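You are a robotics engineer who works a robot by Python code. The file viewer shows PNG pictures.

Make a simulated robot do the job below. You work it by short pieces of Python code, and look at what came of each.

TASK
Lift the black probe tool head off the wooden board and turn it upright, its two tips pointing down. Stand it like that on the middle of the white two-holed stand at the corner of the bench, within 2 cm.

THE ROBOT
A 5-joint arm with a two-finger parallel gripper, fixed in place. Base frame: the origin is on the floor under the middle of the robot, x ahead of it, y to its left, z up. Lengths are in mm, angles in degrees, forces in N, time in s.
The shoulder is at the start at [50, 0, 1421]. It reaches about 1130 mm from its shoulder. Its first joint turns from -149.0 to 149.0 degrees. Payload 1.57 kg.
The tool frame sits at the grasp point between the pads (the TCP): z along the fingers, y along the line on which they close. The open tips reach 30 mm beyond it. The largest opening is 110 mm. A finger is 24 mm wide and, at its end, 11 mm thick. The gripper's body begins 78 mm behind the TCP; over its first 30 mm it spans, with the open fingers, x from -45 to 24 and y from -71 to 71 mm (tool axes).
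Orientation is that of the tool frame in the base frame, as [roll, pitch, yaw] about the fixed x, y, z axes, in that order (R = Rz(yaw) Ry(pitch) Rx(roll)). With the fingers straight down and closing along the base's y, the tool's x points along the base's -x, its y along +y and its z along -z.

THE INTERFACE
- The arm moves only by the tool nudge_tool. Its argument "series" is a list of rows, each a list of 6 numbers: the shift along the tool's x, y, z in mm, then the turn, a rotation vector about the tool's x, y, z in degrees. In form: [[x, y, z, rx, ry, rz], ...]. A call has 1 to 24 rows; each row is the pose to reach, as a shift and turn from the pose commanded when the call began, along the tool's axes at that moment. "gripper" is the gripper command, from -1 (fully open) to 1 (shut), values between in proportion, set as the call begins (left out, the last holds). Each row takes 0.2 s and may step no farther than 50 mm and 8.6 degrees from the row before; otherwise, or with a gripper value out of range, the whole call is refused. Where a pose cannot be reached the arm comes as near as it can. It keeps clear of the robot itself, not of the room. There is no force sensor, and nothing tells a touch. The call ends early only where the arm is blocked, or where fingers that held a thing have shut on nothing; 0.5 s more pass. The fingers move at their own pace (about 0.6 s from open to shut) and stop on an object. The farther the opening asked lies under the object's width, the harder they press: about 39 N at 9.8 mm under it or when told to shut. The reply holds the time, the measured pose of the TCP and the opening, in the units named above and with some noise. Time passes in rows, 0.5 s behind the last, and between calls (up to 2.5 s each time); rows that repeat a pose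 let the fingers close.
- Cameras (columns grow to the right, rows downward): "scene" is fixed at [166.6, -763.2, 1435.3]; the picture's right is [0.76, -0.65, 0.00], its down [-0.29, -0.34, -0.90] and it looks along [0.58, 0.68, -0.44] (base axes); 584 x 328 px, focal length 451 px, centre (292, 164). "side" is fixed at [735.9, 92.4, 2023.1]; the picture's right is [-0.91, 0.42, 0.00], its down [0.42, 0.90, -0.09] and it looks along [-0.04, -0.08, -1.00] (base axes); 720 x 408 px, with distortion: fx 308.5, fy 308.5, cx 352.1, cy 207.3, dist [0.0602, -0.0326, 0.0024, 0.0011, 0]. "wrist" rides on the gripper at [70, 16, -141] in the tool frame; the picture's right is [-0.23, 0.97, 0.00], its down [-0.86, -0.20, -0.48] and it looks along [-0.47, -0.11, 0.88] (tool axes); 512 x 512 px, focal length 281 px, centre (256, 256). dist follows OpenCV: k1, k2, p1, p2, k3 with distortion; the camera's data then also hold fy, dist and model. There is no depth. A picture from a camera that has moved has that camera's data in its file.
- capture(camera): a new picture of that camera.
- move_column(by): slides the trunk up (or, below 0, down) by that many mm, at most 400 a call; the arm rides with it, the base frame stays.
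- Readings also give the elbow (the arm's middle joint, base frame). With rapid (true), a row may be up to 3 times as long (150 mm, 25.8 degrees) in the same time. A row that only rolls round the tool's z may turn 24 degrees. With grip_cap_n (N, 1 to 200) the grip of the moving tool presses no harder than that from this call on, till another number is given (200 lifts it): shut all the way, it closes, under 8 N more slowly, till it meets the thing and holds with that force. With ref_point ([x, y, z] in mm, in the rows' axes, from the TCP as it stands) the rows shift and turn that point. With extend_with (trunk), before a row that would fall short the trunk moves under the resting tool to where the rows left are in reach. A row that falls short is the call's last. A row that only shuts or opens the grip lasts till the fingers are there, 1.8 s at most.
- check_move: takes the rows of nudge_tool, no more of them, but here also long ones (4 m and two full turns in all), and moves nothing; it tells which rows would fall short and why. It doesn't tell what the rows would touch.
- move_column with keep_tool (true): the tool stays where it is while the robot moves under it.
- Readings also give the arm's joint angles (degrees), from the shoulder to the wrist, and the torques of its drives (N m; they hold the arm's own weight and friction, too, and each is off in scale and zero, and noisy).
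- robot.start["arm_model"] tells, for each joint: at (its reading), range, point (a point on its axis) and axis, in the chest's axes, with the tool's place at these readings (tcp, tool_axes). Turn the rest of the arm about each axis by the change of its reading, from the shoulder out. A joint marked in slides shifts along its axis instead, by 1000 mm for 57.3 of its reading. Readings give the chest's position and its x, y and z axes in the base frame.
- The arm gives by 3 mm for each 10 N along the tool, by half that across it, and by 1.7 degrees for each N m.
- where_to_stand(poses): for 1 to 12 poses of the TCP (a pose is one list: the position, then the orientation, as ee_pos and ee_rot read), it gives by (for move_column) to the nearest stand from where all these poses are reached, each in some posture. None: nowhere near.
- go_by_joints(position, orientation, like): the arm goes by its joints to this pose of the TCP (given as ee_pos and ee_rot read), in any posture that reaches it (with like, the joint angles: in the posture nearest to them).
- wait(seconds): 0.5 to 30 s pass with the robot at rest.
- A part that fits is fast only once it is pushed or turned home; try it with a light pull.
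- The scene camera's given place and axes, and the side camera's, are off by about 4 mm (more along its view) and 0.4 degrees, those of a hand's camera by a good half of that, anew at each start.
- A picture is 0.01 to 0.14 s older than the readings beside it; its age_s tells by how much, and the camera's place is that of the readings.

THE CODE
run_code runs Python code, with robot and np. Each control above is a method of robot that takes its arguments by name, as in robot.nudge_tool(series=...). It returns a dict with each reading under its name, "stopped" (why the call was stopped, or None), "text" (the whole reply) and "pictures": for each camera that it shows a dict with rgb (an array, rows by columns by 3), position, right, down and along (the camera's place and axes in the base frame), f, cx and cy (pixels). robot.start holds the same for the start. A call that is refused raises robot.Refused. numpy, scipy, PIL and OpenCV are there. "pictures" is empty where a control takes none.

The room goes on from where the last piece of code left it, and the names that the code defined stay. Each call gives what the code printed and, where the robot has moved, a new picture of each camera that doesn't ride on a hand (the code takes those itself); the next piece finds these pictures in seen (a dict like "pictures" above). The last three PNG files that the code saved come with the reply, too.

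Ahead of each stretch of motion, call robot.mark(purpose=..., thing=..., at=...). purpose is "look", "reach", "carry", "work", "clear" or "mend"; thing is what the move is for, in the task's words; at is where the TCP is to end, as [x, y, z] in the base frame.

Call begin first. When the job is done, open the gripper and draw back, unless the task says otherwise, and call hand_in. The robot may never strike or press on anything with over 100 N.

Request:
begin()

```text
The code runs in /workdir/runs/start0.
time_s: 0.0
ee_pos: [672.7, -107.6, 1182.9]
ee_rot: [180.0, 0.0, -180.0]
gripper_width: 109.9
joint angles: [9.8, 0.0, 0.0, 6.4, 0.0, -90.0, -9.8]
joint torques: [0.05, -0.04, 0.07, -0.32, 0.0, -0.01, 0.0]
elbow: [574.3, -89.3, 1420.5]
trunk travel left (down, up): [-916.0, 54.0]
chest position: [0.4, -0.4, 1420.3]
chest axes: [[1.0, 0.0, -0.0001], [0.0, 1.0, 0.0], [0.0001, 0.0, 1.0]]
at 0 s; pictures: scene, side
```

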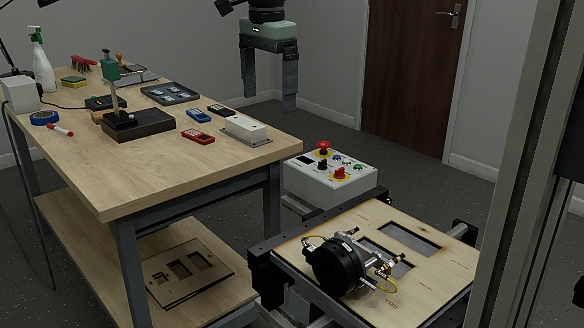

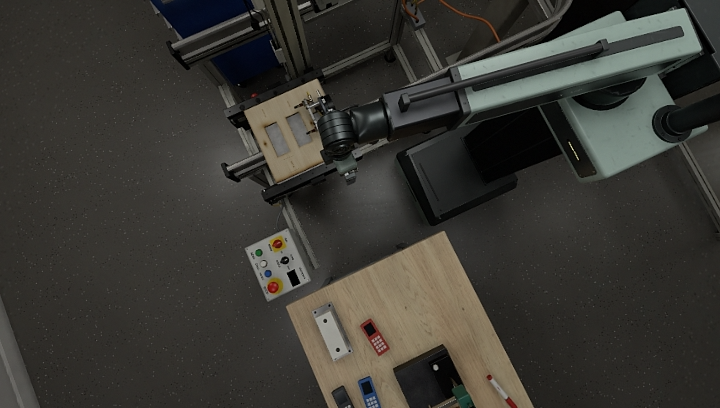

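```python
from PIL import Image
import json
s=robot.start
print({k:v for k,v in s.items() if k not in('pictures',)})
def save(rgb,name,box=None,k=1):
    im=Image.fromarray(rgb)
    if box: im=im.crop(box)
    im=im.resize((int(im.width*k),int(im.height*k)),Image.LANCZOS)
    im.save(name)
w=robot.capture(camera='wrist')
print(w['text'])
W0=w['pictures']['wrist']
print({k:v for k,v in W0.items() if k!='rgb'})
save(W0['rgb'],'w.png',k=2)
save(s['pictures']['scene']['rgb'],'a.png',(270,190,450,320),6)
save(s['pictures']['side']['rgb'],'b.png',(230,60,390,200),6)
```

```text
{'stopped': None, 'text': 'time_s: 0.0\nee_pos: [672.7, -107.6, 1182.9]\nee_rot: [180.0, 0.0, -180.0]\ngripper_width: 109.9\njoint angles: [9.8, 0.0, 0.0, 6.4, 0.0, -90.0, -9.8]\njoint torques: [0.05, -0.04, 0.07, -0.32, 0.0, -0.01, 0.0]\nelbow: [574.3, -89.3, 1420.5]\ntrunk travel left (down, up): [-916.0, 54.0]\nchest position: [0.4, -0.4, 1420.3]\nchest axes: [[1.0, 0.0, -0.0001], [0.0, 1.0, 0.0], [0.0001, 0.0, 1.0]]', 'time_s': 0.0, 'ee_pos': [672.7, -107.6, 1182.9], 'ee_rot': [180.0, 0.0, -180.0], 'gripper_width': 109.9, 'joint angles': [9.8, 0.0, 0.0, 6.4, 0.0, -90.0, -9.8], 'joint torques': [0.05, -0.04, 0.07, -0.32, 0.0, -0.01, 0.0], 'elbow': [574.3, -89.3, 1420.5], 'trunk travel left (down, up)': [-916.0, 54.0], 'chest position': [0.4, -0.4, 1420.3], 'chest axes': [[1.0, 0.0, -0.0001], [0.0, 1.0, 0.0], [0.0001, 0.0, 1.0]], 'arm_model': {'at': [9.8, 0.01, 0.0, 6.36, 0.0, -90.0, -9.8], 'range': [[-147.0, 147.0], [0.0, 0.0], [0.0, 0.0], [0.0, 22.0], [-164.0, 164.0], [-115.0, 115.0], [-172.0, 172.0]], 'point': [[49.9, 0.0, -109.8], [49.9, 0.0, 0.2], [444.1, -68.1, 0.2], [573.2, -90.4, 0.2], [573.2, -90.4, 0.2], [671.8, -107.4, 0.2], [671.8, -107.4, -64.8]], 'axis': [[0.0001, 0.0, -1.0], [0.0, 0.0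, 0.0], [0.0, 0.0, 0.0], [0.9854, -0.1702, 0.0001], [0.9854, -0.1702, 0.0001], [-0.1702, -0.9854, 0.0001], [0.0, -0.0001, -1.0]], 'slides': [False, False, False, True, False, False, False], 'tcp': [671.8, -107.4, -237.8], 'tool_axes': [[-1.0, -0.0001, 0.0], [-0.0001, 1.0, -0.0001], [0.0, -0.0001, -1.0]]}}
taken
{'position': array([ 601.7,  -92.6, 1323.7]), 'right': array([2.265e-01, 9.740e-01, 1.000e-04]), 'down': array([ 0.8555, -0.199 ,  0.478 ]), 'along': array([ 0.4656, -0.1082, -0.8783]), 'f': 281.3, 'cx': 256.0, 'cy': 256.0, 'age_s': 0.03}
at 0 s; pictures: w.png, a.png, b.png
```

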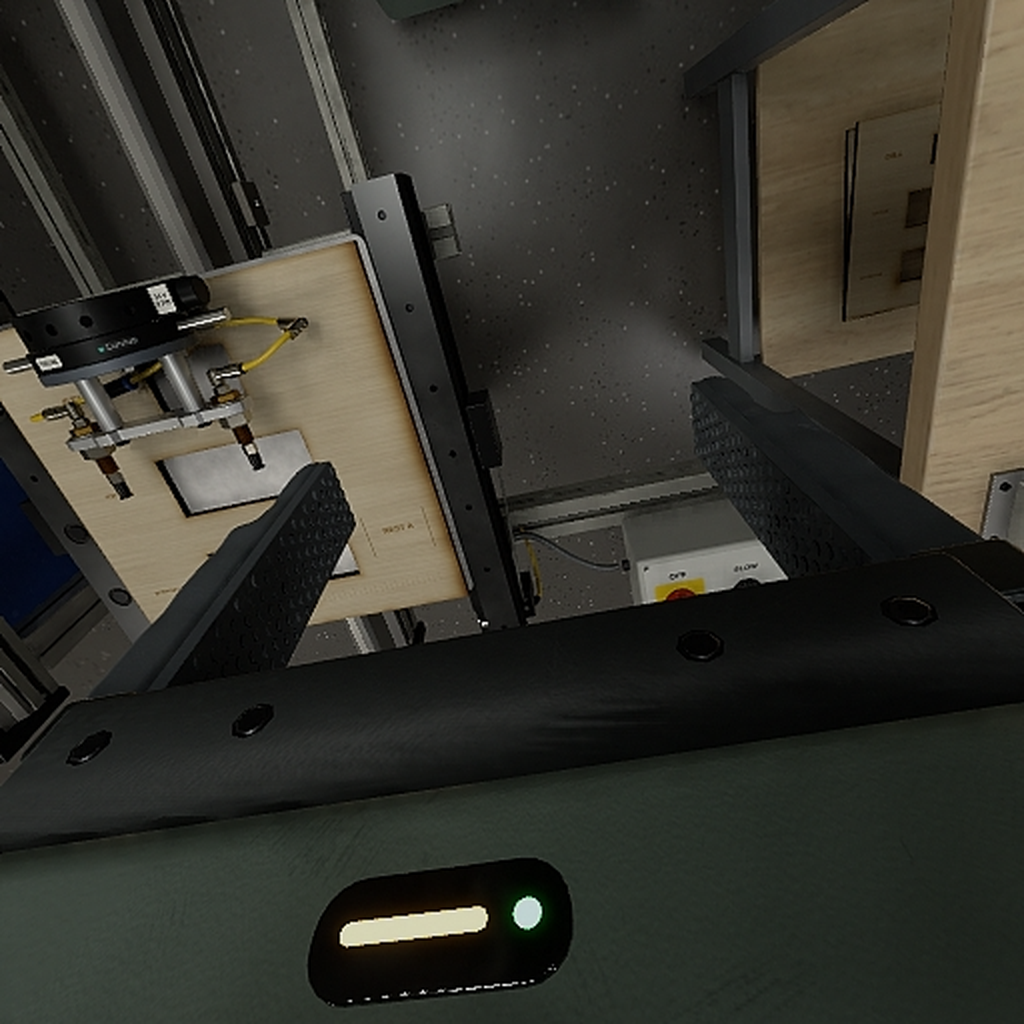

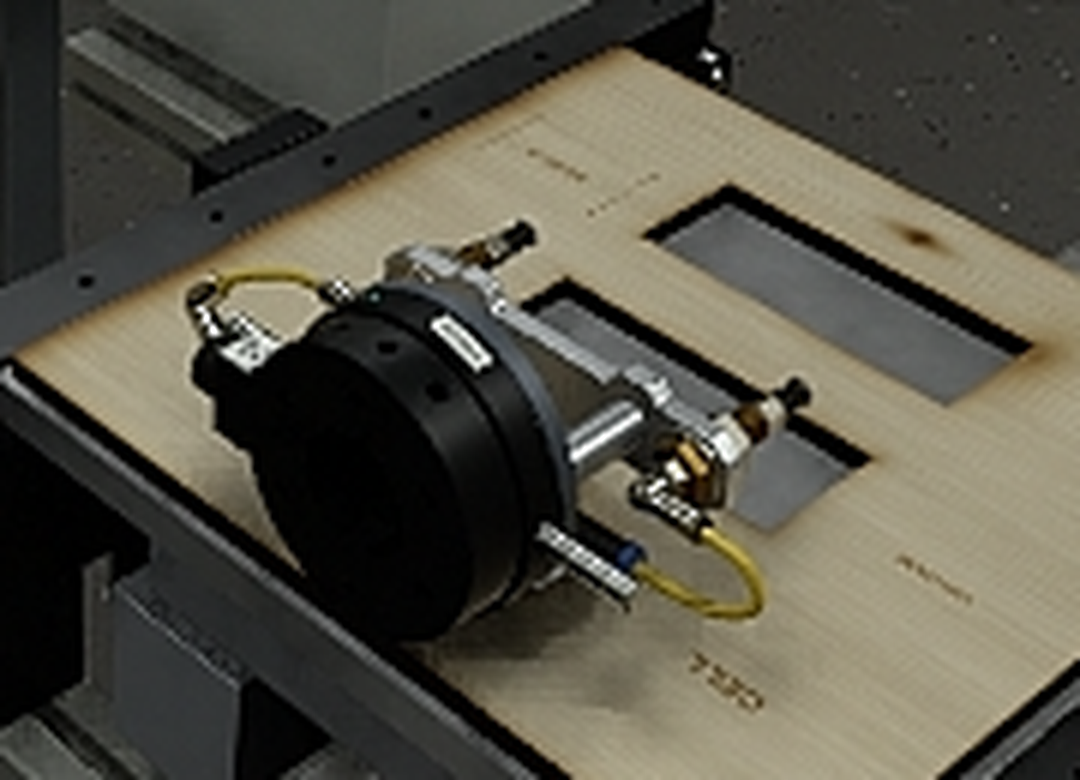

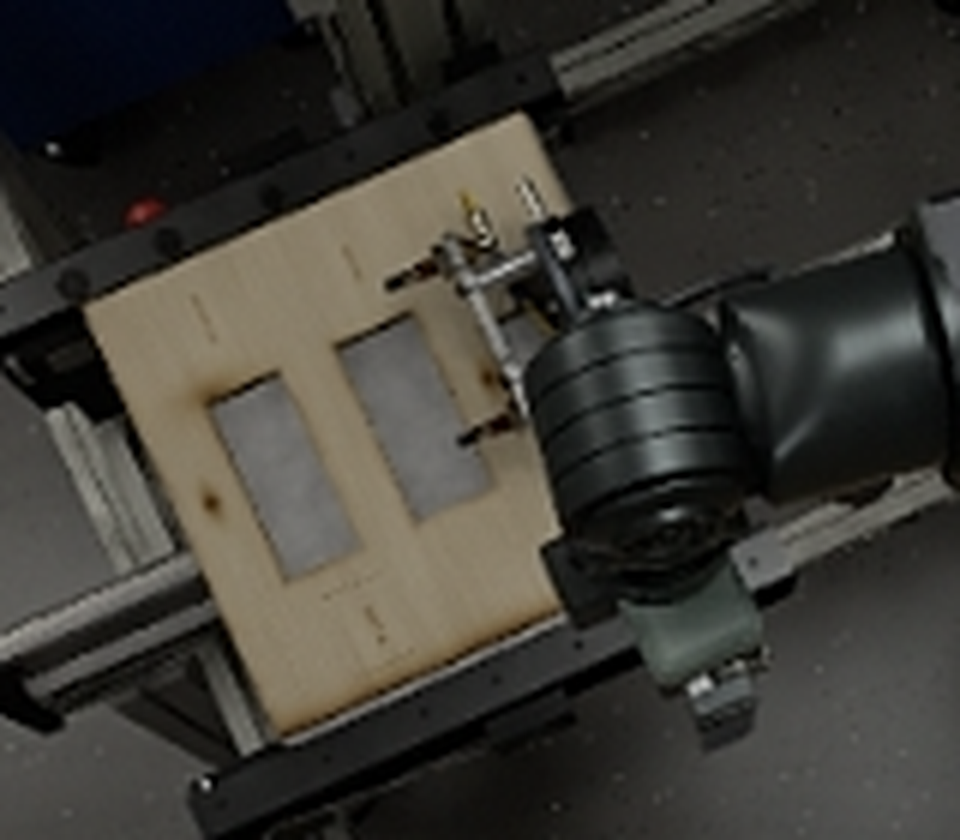

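```python
S0=s['pictures']['scene']; D0=s['pictures']['side']
print({k:v for k,v in S0.items() if k!='rgb'})
print({k:v for k,v in D0.items() if k!='rgb'})
save(W0['rgb'],'w.png',(0,110,180,290),6)
save(S0['rgb'],'a.png',(200,95,310,175),10)
save(D0['rgb'],'b.png',(275,280,385,380),10)
```

```text
{'position': array([ 166.6, -763.2, 1435.3]), 'right': array([ 0.7582, -0.6521,  0.    ]), 'down': array([-0.2887, -0.3356, -0.8967]), 'along': array([ 0.5847,  0.6798, -0.4427]), 'f': 450.6, 'cx': 292.0, 'cy': 164.0, 'age_s': 0.105}
{'position': array([ 735.9,   92.4, 2023.1]), 'right': array([-0.9054,  0.4246,  0.    ]), 'down': array([ 0.4228,  0.9015, -0.092 ]), 'along': array([-0.0391, -0.0833, -0.9958]), 'f': 308.5, 'cx': 352.1, 'cy': 207.3, 'fy': 308.5, 'dist': array([ 0.0602, -0.0326,  0.0024,  0.0011,  0.    ]), 'model': 'radial', 'age_s': 0.092}
at 0 s; pictures: w.png, a.png, b.png
```

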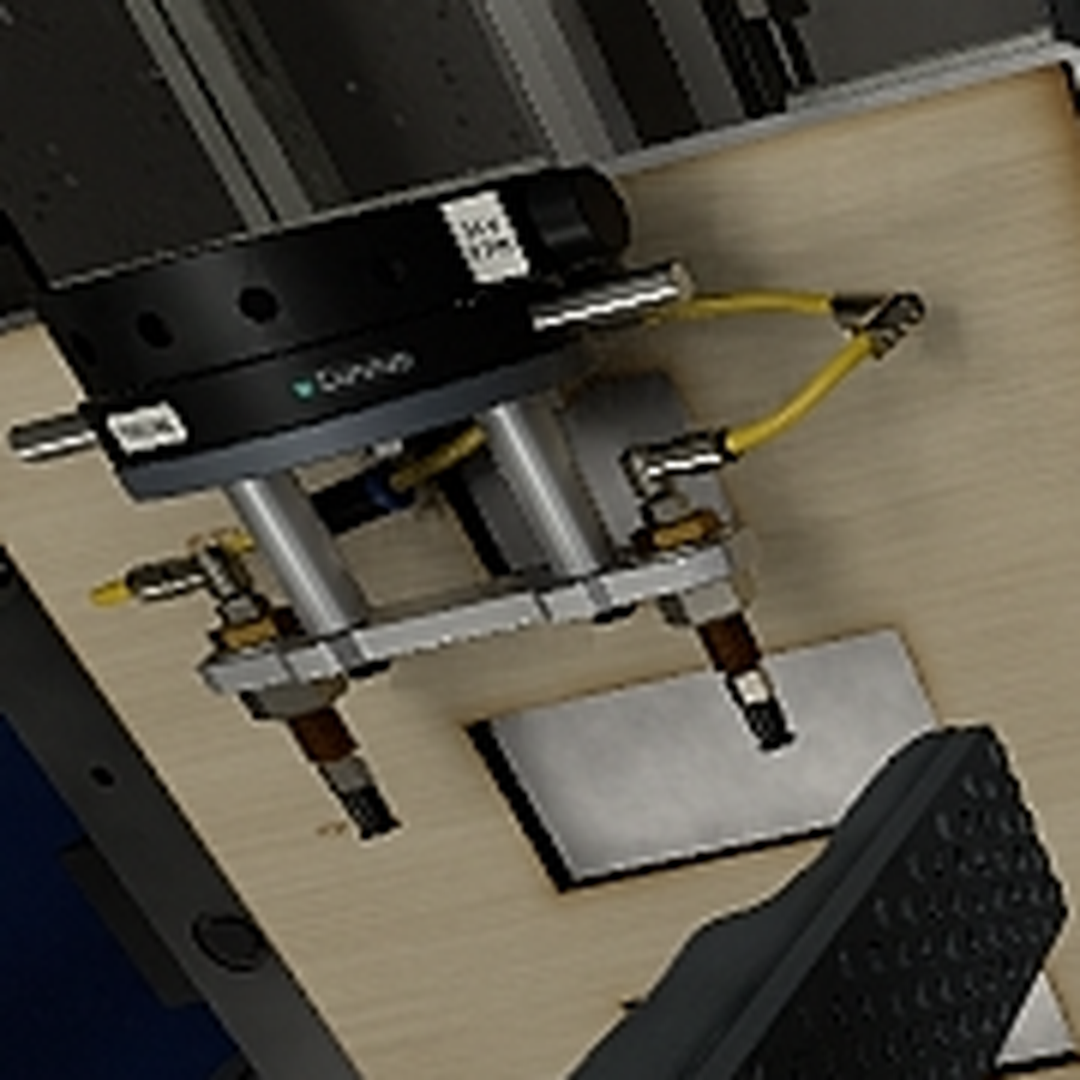

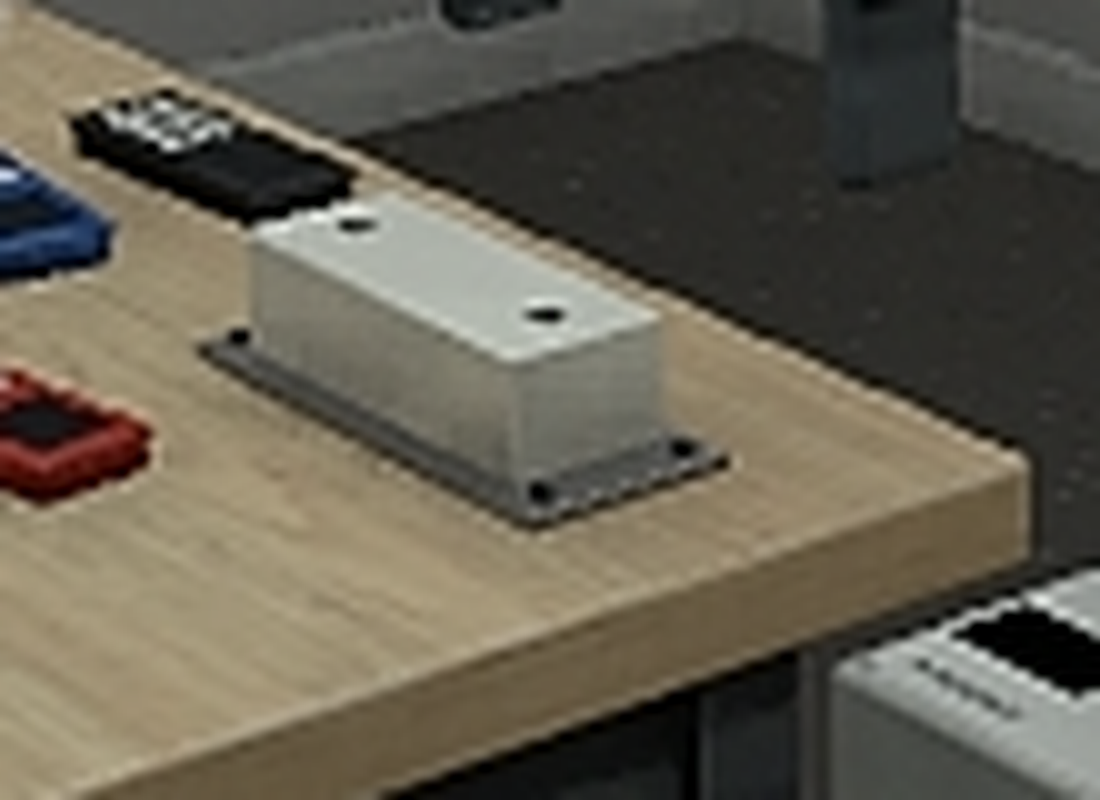

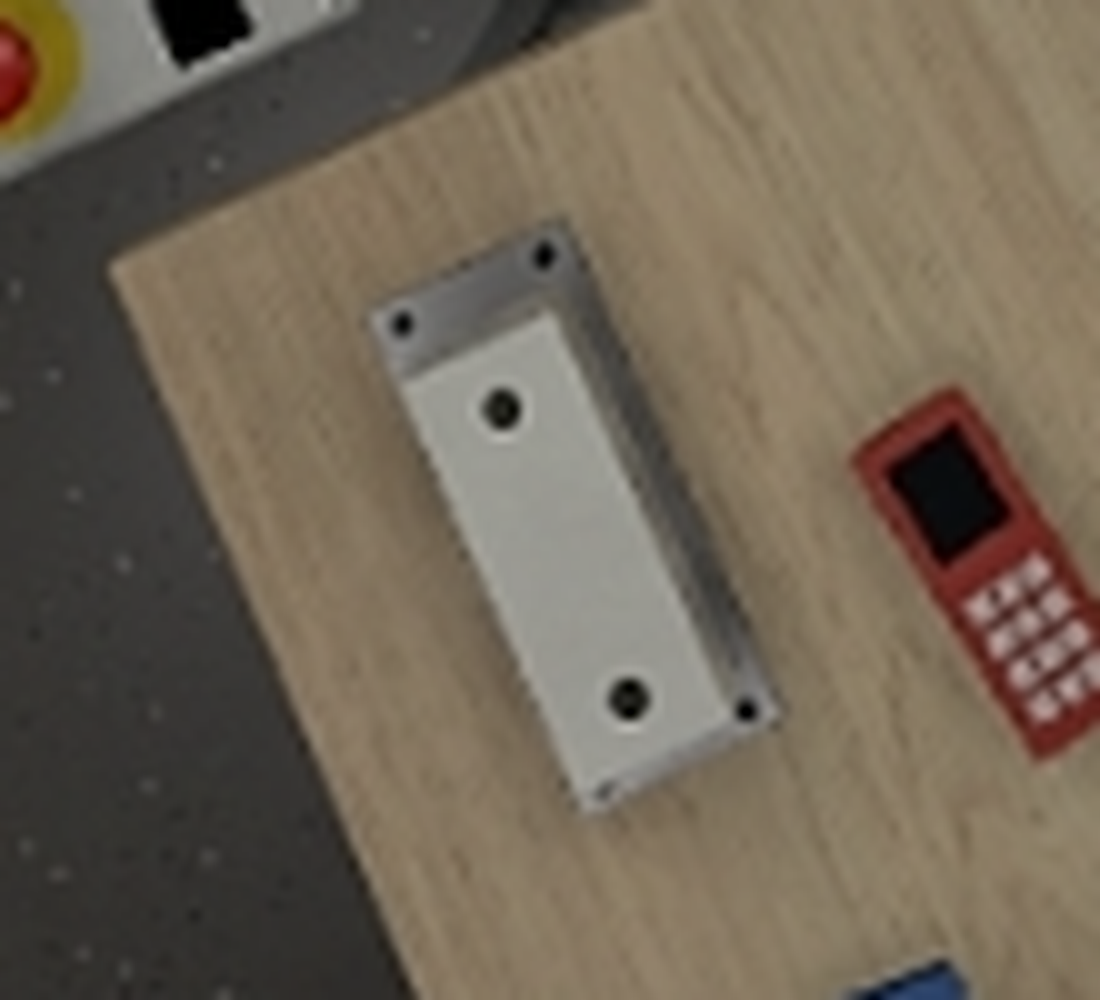

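```python
import cv2
from scipy.spatial.transform import Rotation as Rot
from scipy.optimize import least_squares
np.set_printoptions(precision=2,suppress=True)
def ray(C,u,v):
    x=(u-C['cx'])/C['f']; y=(v-C['cy'])/C.get('fy',C['f'])
    if 'dist' in C:
        p=cv2.undistortPoints(np.array([[[x,y]]],float),np.eye(3),np.array(C['dist'])); x,y=p[0,0]
    d=np.array(C['right'])*x+np.array(C['down'])*y+np.array(C['along'])
    return np.array(C['position'],float),d/np.linalg.norm(d)
def proj(C,P):
    P=np.atleast_2d(P)-C['position']
    x=P@C['right']/(P@C['along']); y=P@C['down']/(P@C['along'])
    if 'dist' in C:
        k1,k2,p1,p2,k3=C['dist']; r=x*x+y*y; g=1+k1*r+k2*r*r+k3*r**3
        x,y=x*g+2*p1*x*y+p2*(r+2*x*x), y*g+p1*(r+2*y*y)+2*p2*x*y
    return np.stack([C['cx']+C['f']*x,C['cy']+C.get('fy',C['f'])*y],1)
def tri(*obs):
    A=np.zeros((3,3));b=np.zeros(3);rs=[]
    for C,u,v in obs:
        o,d=ray(C,u,v);M=np.eye(3)-np.outer(d,d);A+=M;b+=M@o;rs.append((o,M))
    P=np.linalg.solve(A,b)
    return P,np.array([np.linalg.norm(M@(P-o)) for o,M in rs])
def onz(C,u,v,z):
    o,d=ray(C,u,v);return o+d*(z-o[2])/d[2]
def cr(C,box,k): return lambda X,Y:(C,box[0]+X/k,box[1]+Y/k)
sa=cr(S0,(200,95),10); da=cr(D0,(275,280),10)
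print('hole near',tri(sa(544,315),da(502,409)))
print('hole far',tri(sa(356,225),da(629,698)))
print('top corners',tri(sa(515,365),da(553,312)),tri(sa(665,315),da(405,380)),tri(sa(248,232),da(732,715)))
print('bench corner',tri(sa(1030,462),da(108,265)))
print('screws',tri(sa(541,491),da(544,256)),tri(sa(683,447),da(402,323)),tri(sa(238,336),da(746,710)))
sh=cr(S0,(270,190),6); dh=cr(D0,(230,60),6); wh=cr(W0,(0,110),6)
print('tip -y',tri(sh(802,388),dh(388,286),wh(380,832)),tri(sh(802,388),wh(380,832)))
print('tip +y',tri(sh(528,232),dh(460,441),wh(777,745)),tri(sh(528,232),wh(777,745)))
print('label',tri(sh(462,342),dh(561,243),wh(147,428)))
print('board corner',tri(sh(622,47),dh(278,740),(W0,471/2,596/2)))
print('slot',tri(sh(875,460),dh(334,347),wh(560,892)))
print('slot',tri(sh(728,183),dh(287,582),(W0,359/2,574/2)))
print('corner near',tri(sh(8,357),wh(1062,62)))
print('green dot',tri(sh(375,296),wh(303,387)))
print('hole1',tri(sh(388,348),wh(258,303)));print('hole2',tri(sh(437,391),wh(153,328)))
print('pin -y end',tri(sh(632,592),dh(526,182),wh(12,442)))
print('label2',tri(sh(250,352),wh(485,237)))
```

```text
hole near (array([942.99, 318.44, 912.49]), array([1.85, 1.85]))
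hole far (array([942.72, 422.62, 913.25]), array([1.78, 1.78]))
top corners (array([914.71, 296.71, 909.65]), array([1.02, 1.02])) (array([970.69, 294.47, 912.42]), array([0.32, 0.32])) (array([913.4 , 442.82, 912.17]), array([1.67, 1.67]))
bench corner (array([1061.95,  221.54,  860.36]), array([1.35, 1.35]))
screws (array([915.2 , 285.12, 871.  ]), array([1.73, 1.73])) (array([971.07, 284.64, 870.47]), array([1.99, 1.99])) (array([914.92, 456.39, 870.78]), array([1.59, 1.59]))
tip -y (array([ 724.68, -412.1 ,  949.64]), array([0.94, 3.93, 3.87])) (array([ 721.52, -413.59,  951.92]), array([0.48, 0.48]))
tip +y (array([ 725.23, -307.31,  948.57]), array([1.44, 3.28, 3.13])) (array([ 722.32, -308.47,  950.68]), array([0.58, 0.58]))
label (array([ 622.6 , -371.83,  992.75]), array([1.62, 5.19, 4.4 ]))
board corner (array([ 904.69, -200.45,  899.46]), array([2.09, 1.59, 1.91]))
slot (array([ 769.74, -413.59,  900.79]), array([2.07, 4.92, 4.87]))
slot (array([ 857.48, -289.63,  901.54]), array([2.84, 4.34, 4.85]))
corner near (array([ 597.55, -201.17,  902.09]), array([0.15, 0.15]))
green dot (array([ 618.64, -340.84,  992.35]), array([0.12, 0.12]))
hole1 (array([ 607.08, -350.88,  983.48]), array([5.2, 5.2]))
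hole2 (array([ 605.41, -372.75,  983.22]), array([3.72, 3.72]))
pin -y end (array([ 621.05, -435.93,  950.74]), array([1.52, 6.22, 5.78]))
label2 (array([ 601.64, -309.53,  963.9 ]), array([0.35, 0.35]))
at 0 s; pictures: none, as the robot has not moved
```

```python
def avg(cam,n=12):
    L=[robot.capture(camera=cam)['pictures'][cam] for i in range(n)]
    C=dict(L[0]); C['rgb']=np.clip(np.mean([l['rgb'].astype(float) for l in L],0),0,255)
    for k in('position','right','down','along'): C[k]=np.mean([l[k] for l in L],0)
    return C
def show(C,name,box=None,k=1,g=0.65,pts=None,lines=None):
    from PIL import ImageDraw
    a=(255*(np.asarray(C['rgb'],float)/255)**g).astype(np.uint8)
    im=Image.fromarray(a)
    if box is None: box=(0,0,im.width,im.height)
    im=im.crop(box); im=im.resize((int(im.width*k),int(im.height*k)),Image.BICUBIC)
    d=ImageDraw.Draw(im)
    if pts is not None:
        for u,v in (proj(C,np.array(pts))-box[:2])*k:
            d.line([u-6,v,u+6,v],fill='red');d.line([u,v-6,u,v+6],fill='red')
    for l in lines or []:
        q=(proj(C,np.array(l))-box[:2])*k
        d.line([tuple(p) for p in q],fill=(0,255,0))
    im.save(name)
S1=avg('scene');D1=avg('side');W1=avg('wrist')
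show(D1,'b.png',(130,0,720,408),2.4)
show(S1,'a.png',(295,215,410,305),10,g=0.5)
show(W1,'w.png',(0,125,165,260),7,g=0.5)
print(W1['position'])
```

```text
[ 601.7  -92.6 1323.7]
at 0 s; pictures: b.png, a.png, w.png
```

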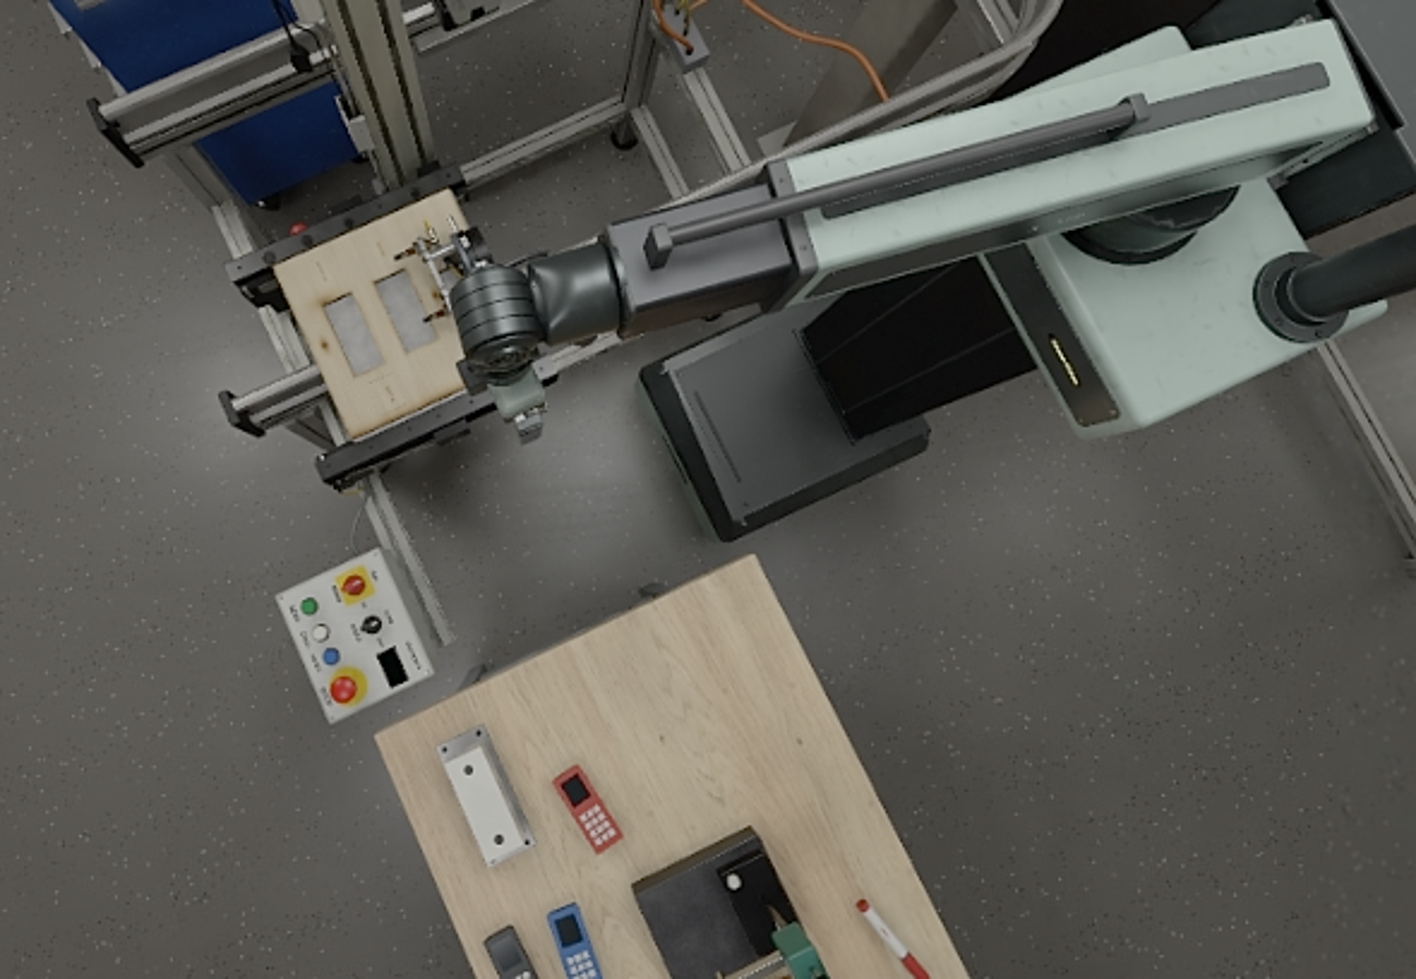

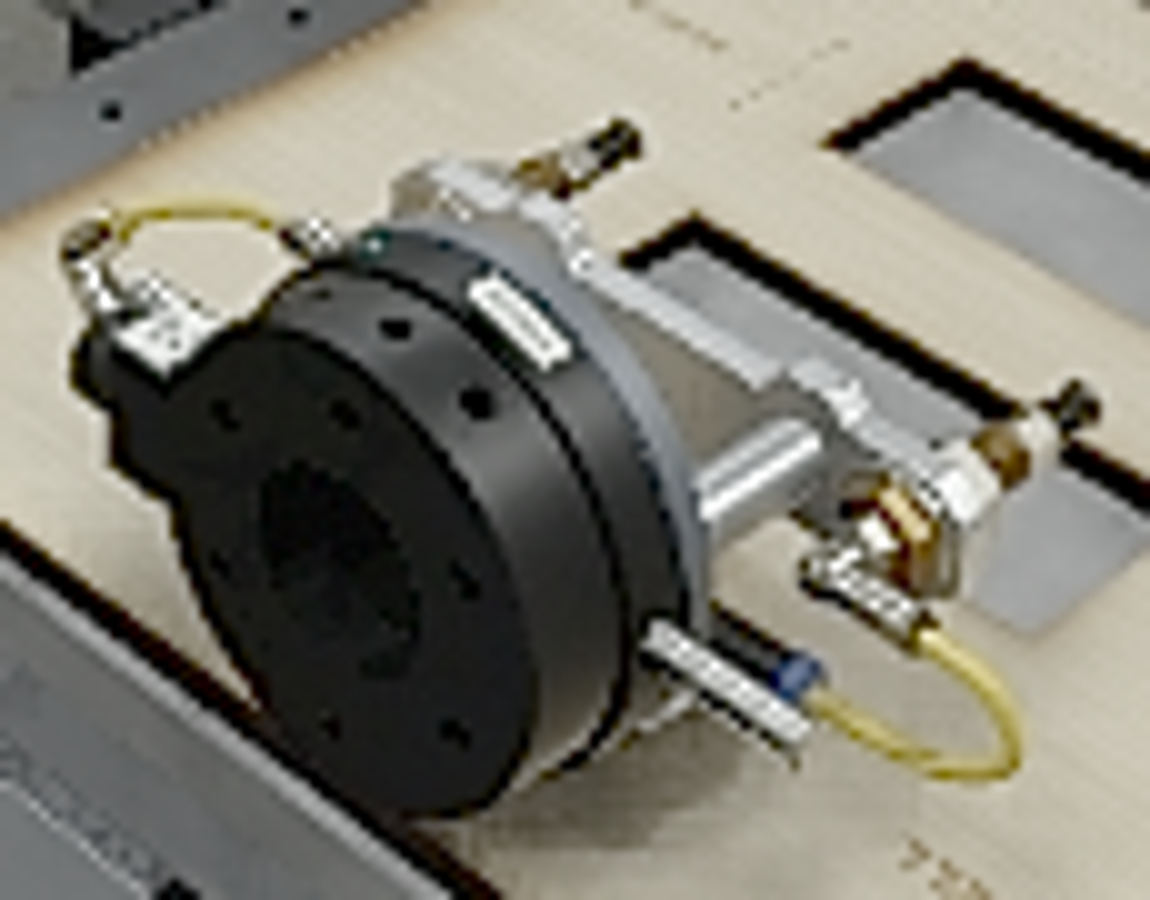

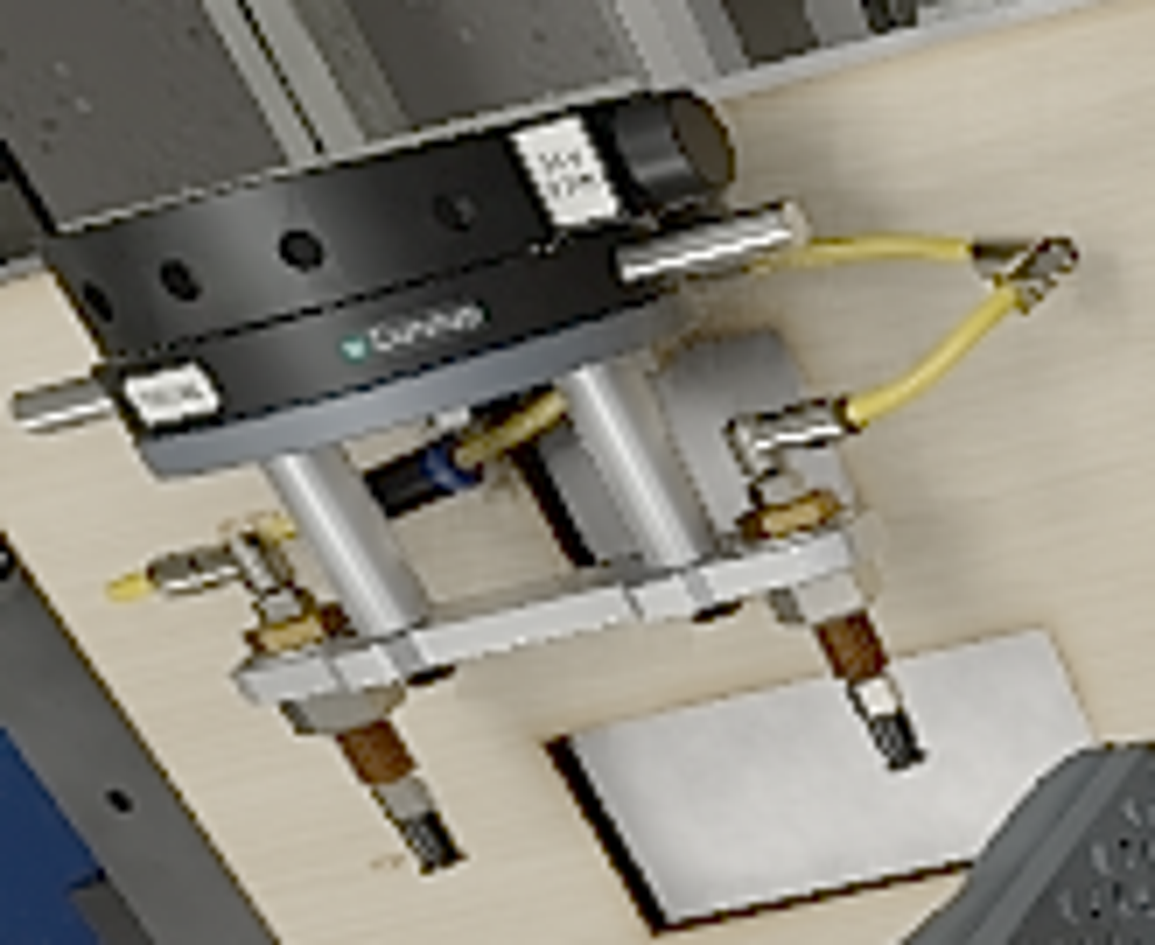

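```python
def circ(x,y,z,r,n=40):
    t=np.linspace(0,2*np.pi,n);return np.stack([x+0*t,y+r*np.cos(t),z+r*np.sin(t)],1)
def model():
    L=[circ(0,0,0,50),circ(20,0,0,50),circ(34,0,0,50),circ(41,0,0,48),circ(0,0,0,20)]
    for sg in(-1,1):
        L+=[circ(130,sg*52.5,0,4),circ(98,sg*52.5,0,5.5),np.array([[98,sg*52.5,0],[130,sg*52.5,0]]),np.array([[41,sg*30,0],[81,sg*30,0]]),circ(81,sg*30,0,6),np.array([[27,sg*50,0],[27,sg*76,0]])]
    L+=[np.array([[81,-25,16],[81,25,16],[88,25,16],[88,-25,16],[81,-25,16]])]
    return L
O=np.array([592,-361,951.])
ML=[l+O for l in model()]
show(S1,'a.png',(295,215,410,305),10,g=0.5,lines=ML)
show(W1,'w.png',(0,125,165,260),7,g=0.5,lines=ML)
show(D1,'b.png',(280,80,350,145),14,g=0.6,lines=ML)
d=cr(D1,(130,0),2.4)
for z in(700,900,1100,1300): print(z,onz(*d(378,190),z),onz(*d(432,165),z),onz(*d(320,0),z),onz(*d(390,0),z),onz(*d(135,160),z))
print(ray(S1,470,300),ray(S1,535,0))
```

```text
700 [ 701.03 -657.78  700.  ] [ 590.63 -659.37  700.  ] [  647.79 -1038.65   700.  ] [ 528.71 -983.72  700.  ] [1081.99 -895.12  700.  ]
900 [ 706.3  -544.38  900.  ] [ 612.59 -545.74  900.  ] [ 661.11 -867.68  900.  ] [ 560.03 -821.06  900.  ] [1029.67 -745.84  900.  ]
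1100 [ 711.57 -430.99 1100.  ] [ 634.55 -432.1  1100.  ] [ 674.43 -696.71 1100.  ] [ 591.35 -658.39 1100.  ] [ 977.36 -596.57 1100.  ]
1300 [ 716.84 -317.59 1300.  ] [ 656.51 -318.46 1300.  ] [ 687.74 -525.74 1300.  ] [ 622.67 -495.72 1300.  ] [ 925.04 -447.3  1300.  ]
(array([ 166.6, -763.2, 1435.3]), array([ 0.71,  0.29, -0.64])) (array([ 166.6, -763.2, 1435.3]), array([ 0.92,  0.38, -0.1 ]))
at 0 s; pictures: a.png, w.png, b.png
```

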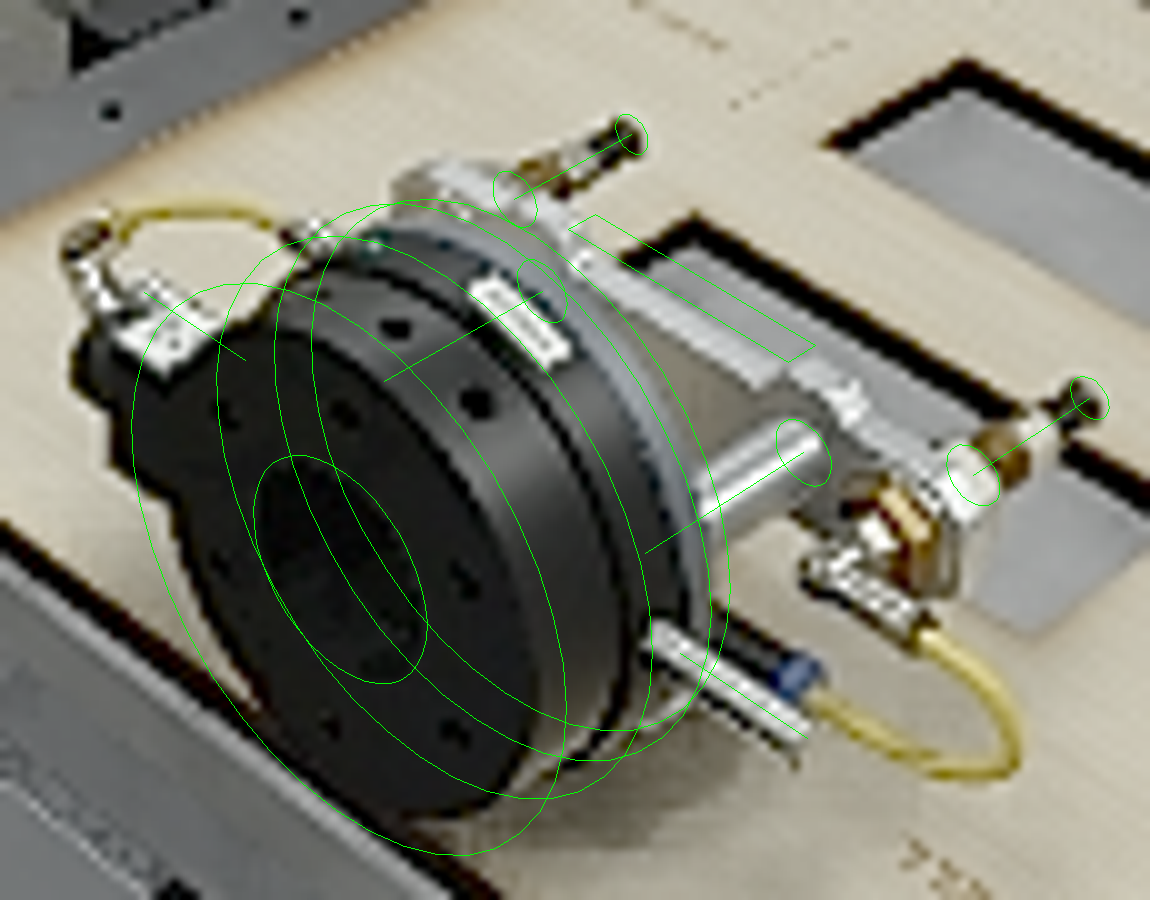

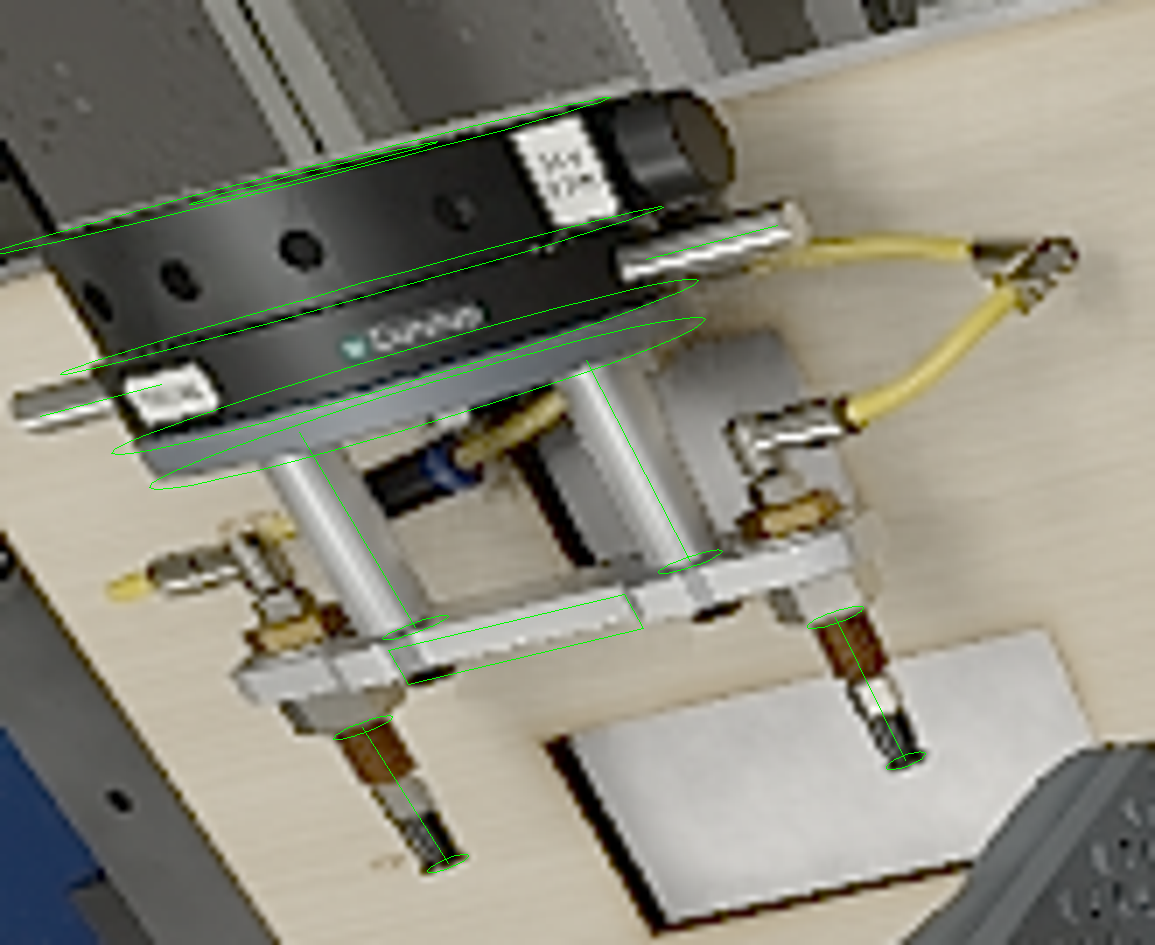

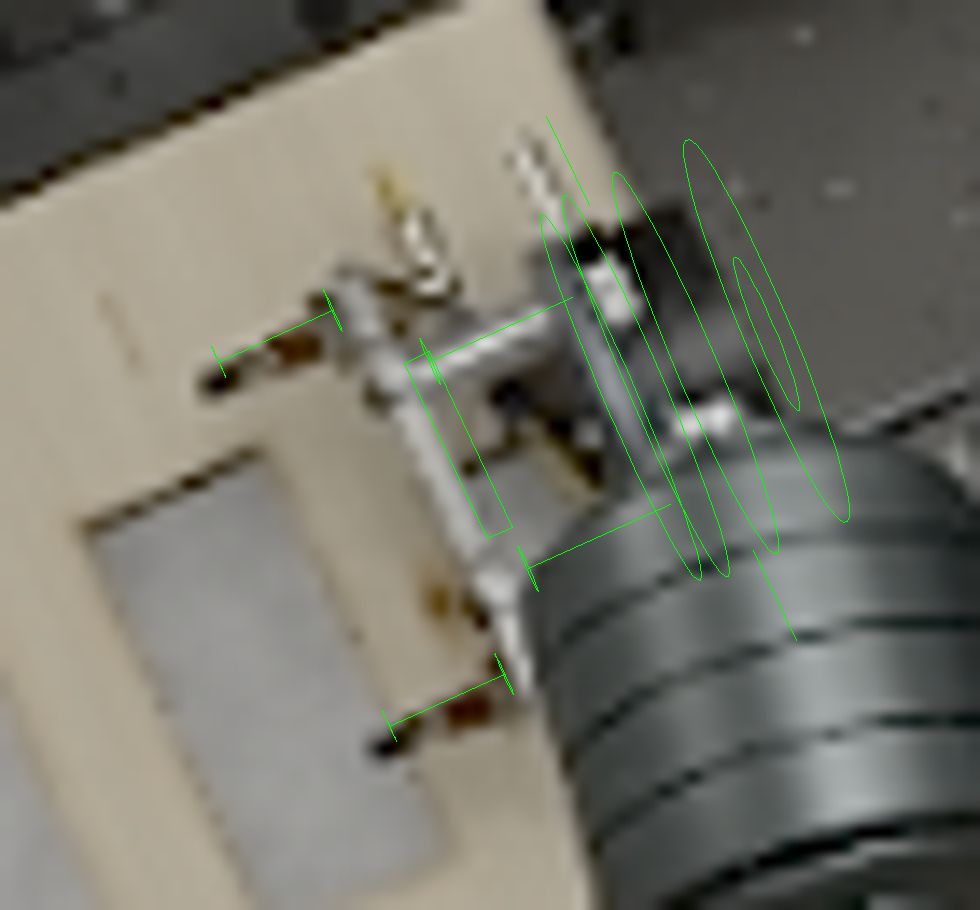

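```python
def Rm(e): return Rot.from_euler('xyz',e,degrees=True).as_matrix()
def eul(R): return Rot.from_matrix(R).as_euler('xyz',degrees=True)
Pc=np.array(s['ee_pos']);Rc=Rm(s['ee_rot'])
def rows(poses,P0=None,R0=None):
    P0=Pc if P0 is None else P0; R0=Rc if R0 is None else R0
    return [[float(v) for v in np.r_[R0.T@(np.array(P)-P0),Rot.from_matrix(R0.T@R).as_rotvec(degrees=True)]] for P,R in poses]
Rg=np.array([[0,1,0],[1,0,0],[0,0,-1.]]).T
Rf=np.array([[0,-1,0],[0,0,-1],[1,0,0.]]).T
print(eul(Rg),eul(Rf))
for z in(1183,1160,1130,1060,980):
    print(z,robot.check_move(series=rows([([613,-361,z],Rg)]))['text'])
print(robot.where_to_stand(poses=[[613,-361,980,*eul(Rg)]]))
print(robot.where_to_stand(poses=[[913,370,990,*eul(Rf)]]))
print(robot.where_to_stand(poses=[[913,370,990,*eul(Rf)],[913,370,1040,*eul(Rf)]]))
```

```text
[180.   0.  90.] [-90.   0. -90.]
1183 every row is in reach
1160 would fall short: row 1 (row 1: the arm can't take that pose from this posture; short by 230.0 mm and 79.0 degrees; no clear posture reaches the last pose from here; with extend_with the robot looks for a place from which the rows are in reach)
1130 would fall short: row 1 (row 1: the arm can't take that pose from this posture; short by 258.0 mm and 87.0 degrees; no clear posture reaches the last pose from here; with extend_with the robot looks for a place from which the rows are in reach)
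1060 would fall short: row 1 (row 1: the arm can't take that pose from this posture; short by 285.0 mm and 89.0 degrees; no clear posture reaches the last pose from here; with extend_with the robot looks for a place from which the rows are in reach)
980 would fall short: row 1 (row 1: the arm can't take that pose from this posture; short by 328.0 mm and 90.0 degrees; no clear posture reaches the last pose from here; with extend_with the robot looks for a place from which the rows are in reach)
{'stopped': None, 'text': 'by: None', 'by': None, 'pictures': {}}
{'stopped': None, 'text': 'by: None', 'by': None, 'pictures': {}}
{'stopped': None, 'text': 'by: None', 'by': None, 'pictures': {}}
at 0 s; pictures: scene, side
```

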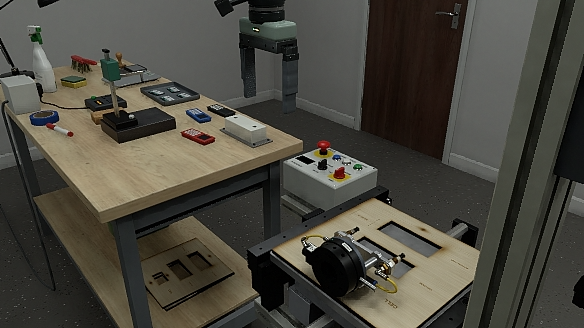

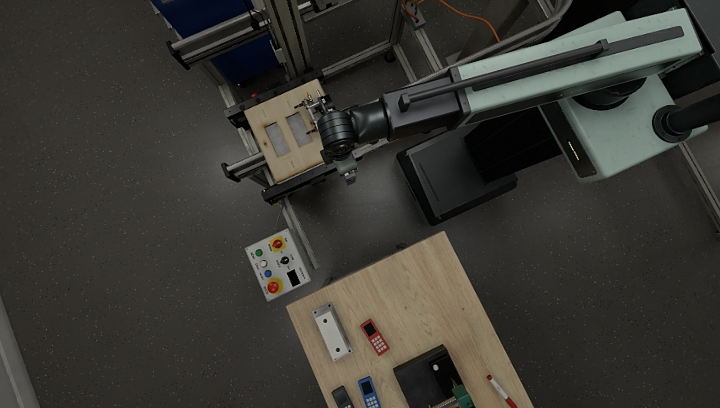

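```python
for dz in(1,3,6,10,20,30,50,-10,-30):
    print(dz,robot.check_move(series=[[0,0,dz,0,0,0]])['text'])
for z in(1183,1133,1083,1033,983,982):
    print(z,robot.where_to_stand(poses=[[613,-361,z,*eul(Rg)]])['text'])
AM=s['arm_model']
def fk(q,chest):
    P=np.array(AM['tcp'],float);R=np.array(AM['tool_axes']).T
    for i in range(6,-1,-1):
        a=np.array(AM['axis'][i]);
        if not a.any(): continue
        a=a/np.linalg.norm(a); dq=q[i]-AM['at'][i]
        if AM['slides'][i]: P=P+a*dq*1000/57.3
        else:
            Q=Rot.from_rotvec(a*dq,degrees=True).as_matrix();p=np.array(AM['point'][i]);P=p+Q@(P-p);R=Q@R
    return P+chest,R
def ik(P,R,q0):
    def f(x):
        p,r=fk([x[0],0,0,*x[1:5]],np.array([0.9,-0.2,x[5]]))
        return np.r_[p-P,5*Rot.from_matrix(R.T@r).as_rotvec(degrees=True)]
    return least_squares(f,q0).x
qg=ik(np.array([613,-361,1183]),Rg,[30,8,0,-90,50,1420]);qf=ik(np.array([913,370,1420.8]),Rf,[-30,12,-90,-30,0,1420])
print(qg,qf)
def fkx(x): return fk([x[0],0,0,*x[1:5]],np.array([0.9,-0.2,x[5]]))
path=[fkx(qg+(qf-qg)*t) for t in np.linspace(0,1,23)]
print(robot.check_move(series=rows(path))['text'])
```

```text
1 every row is in reach
3 every row is in reach
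6 would fall short: row 1 (row 1: the arm can't take that pose from this posture; short by 6.0 mm and 0.0 degrees; no clear posture reaches the last pose from here; with extend_with the robot looks for a place from which the rows are in reach)
10 would fall short: row 1 (row 1: the arm can't take that pose from this posture; short by 10.0 mm and 0.0 degrees; no clear posture reaches the last pose from here; with extend_with the robot looks for a place from which the rows are in reach)
20 would fall short: row 1 (row 1: the arm can't take that pose from this posture; short by 20.0 mm and 0.0 degrees; no clear posture reaches the last pose from here; with extend_with the robot looks for a place from which the rows are in reach)
30 would fall short: row 1 (row 1: the arm can't take that pose from this posture; short by 29.0 mm and 0.0 degrees; no clear posture reaches the last pose from here; with extend_with the robot looks for a place from which the rows are in reach)
50 would fall short: row 1 (row 1: the arm can't take that pose from this posture; short by 49.0 mm and 0.0 degrees; the last pose is in reach with the trunk moved by -50.0 mm; with extend_with the robot looks for a place from which the rows are in reach)
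-10 would fall short: row 1 (row 1: the arm can't take that pose from this posture; short by 10.0 mm and 0.0 degrees; no clear posture reaches the last pose from here; with extend_with the robot looks for a place from which the rows are in reach)
-30 would fall short: row 1 (row 1: the arm can't take that pose from this posture; short by 31.0 mm and 0.0 degrees; no clear posture reaches the last pose from here; with extend_with the robot looks for a place from which the rows are in reach)
1183 by: 0.0
1133 by: None
1083 by: -100.0
1033 by: None
983 by: -200.0
982 by: -200.0
[  32.69    8.47    0.    -90.     57.31 1420.81] [ -30.67   11.78  -89.98  -30.67   -0.   1420.64]
would fall short: row 6 (row 6: the arm can't take that pose from this posture; short by 10.0 mm and 3.0 degrees; another posture of the arm reaches the last pose; with extend_with the robot looks for a place from which the rows are in reach)
at 0 s; pictures: scene, side
```

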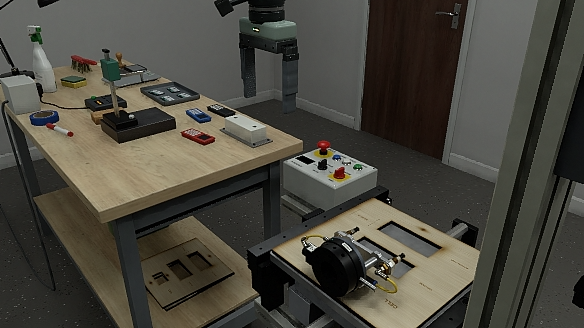

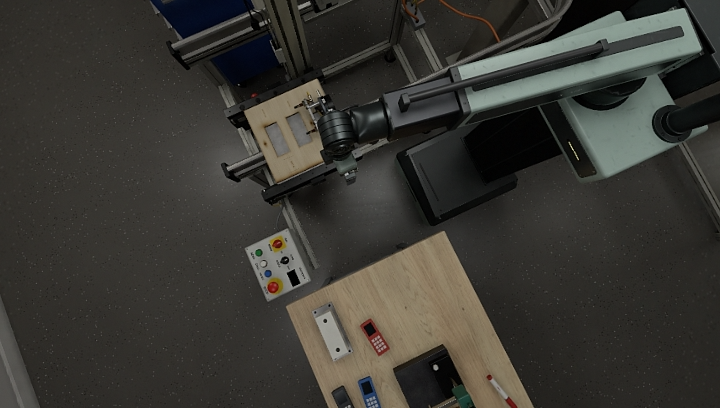

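```python
q0=ik(Pc,Rc,[10,6,0,-90,-10,1420]);print(q0)
def chk(qs): return robot.check_move(series=rows([fkx(q) for q in qs]))['text'][:150]
for dq in([0,0,-90,0,0,0],[0,0,90,0,0,0],[0,0,0,80,0,0],[0,0,-90,60,0,0],[-40,5,0,0,0,0]):
    print(dq,chk([q0+np.array(dq)*t for t in np.linspace(0,1,24)]))
print(chk([qg+(qf-qg)*t for t in np.linspace(0,.5,24)]))
print(chk([qg+(qf-qg)*t for t in np.linspace(0,.25,24)]))
print(chk([q0+(qf-q0)*t for t in np.linspace(0,1,24)]))
for p,r in path[:8]: print(p,eul(r))
```

```text
[   9.8     6.36    0.01  -90.     -9.8  1420.7 ]
[0, 0, -90, 0, 0, 0] every row is in reach
[0, 0, 90, 0, 0, 0] every row is in reach
[0, 0, 0, 80, 0, 0] every row is in reach
[0, 0, -90, 60, 0, 0] every row is in reach
[-40, 5, 0, 0, 0, 0] every row is in reach
every row is in reach
every row is in reach
every row is in reach
[ 613. -361. 1183.] [180.  -0.  90.]
[ 633.98 -353.88 1183.86] [-179.83    4.9    95.59]
[ 655.73 -345.32 1186.45] [-179.19    9.76  101.43]
[ 678.19 -335.03 1190.73] [-178.02   14.53  107.58]
[ 701.27 -322.74 1196.64] [-176.27   19.17  114.13]
[ 724.83 -308.16 1204.11] [-173.88   23.6   121.15]
[ 748.68 -291.04 1213.03] [-170.79   27.75  128.73]
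[ 772.59 -271.16 1223.28] [-166.91   31.5   136.96]
at 0 s; pictures: scene, side
```

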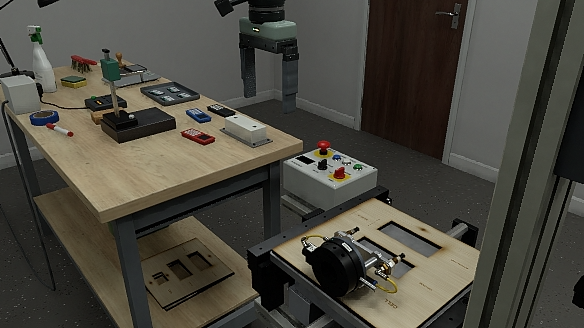

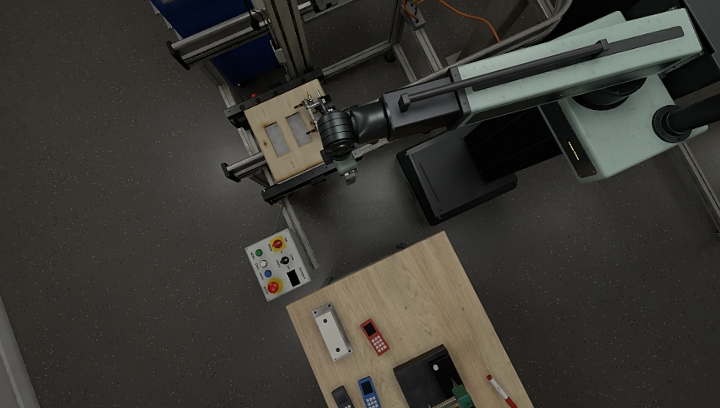

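```python
def ease(n,ramp=3):
    v=np.minimum(np.minimum(np.arange(1,n+1),np.arange(n,0,-1))/ramp,1.0);return np.cumsum(v)/v.sum()
def line(P,R,n,ramp=3):
    rv=Rot.from_matrix(Rc.T@R).as_rotvec()
    return [(Pc+(np.array(P)-Pc)*t,Rc@Rot.from_rotvec(rv*t).as_matrix()) for t in ease(n,ramp)]
robot.mark(purpose='reach',thing='black probe tool head',at=[614,-360,978])
T=np.array([614,-360,Pc[2]])
r=robot.nudge_tool(series=rows(line(T,Rg,14)),gripper=1-2*74/110)
Pc,Rc=T,Rg
print(r['text'])
W2=avg('wrist',6);r2=r
print({k:v for k,v in W2.items() if k!='rgb'})
show(W2,'w.png',None,2,g=0.6)
show(W2,'w2.png',(170,100,370,280),5.5,g=0.55,lines=ML)
```

```text
time_s: 3.4
ee_pos: [612.2, -358.5, 1183.2]
ee_rot: [180.0, -0.2, 90.2]
gripper_width: 74.4
joint angles: [32.6, 0.0, 0.0, 8.5, 0.2, -90.1, 57.2]
joint torques: [-0.26, -0.03, 0.07, -0.18, -0.1, 0.11, -0.03]
elbow: [528.9, -304.3, 1419.9]
joints allow a turn about the tool's z of: [110.0, -230.0]
trunk travel left (down, up): [-916.0, 54.0]
chest position: [0.4, -0.2, 1420.3]
chest axes: [[1.0, 0.0, -0.0001], [0.0, 1.0, -0.0001], [0.0001, 0.0001, 1.0]]
{'position': array([ 627.9, -289.3, 1323.3]), 'right': array([ 0.97, -0.22, -0.  ]), 'down': array([-0.2 , -0.86,  0.48]), 'along': array([-0.11, -0.46, -0.88]), 'f': 281.3, 'cx': 256.0, 'cy': 256.0, 'age_s': 0.022}
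at 3 s; pictures: scene, side, w.png, w2.png
```

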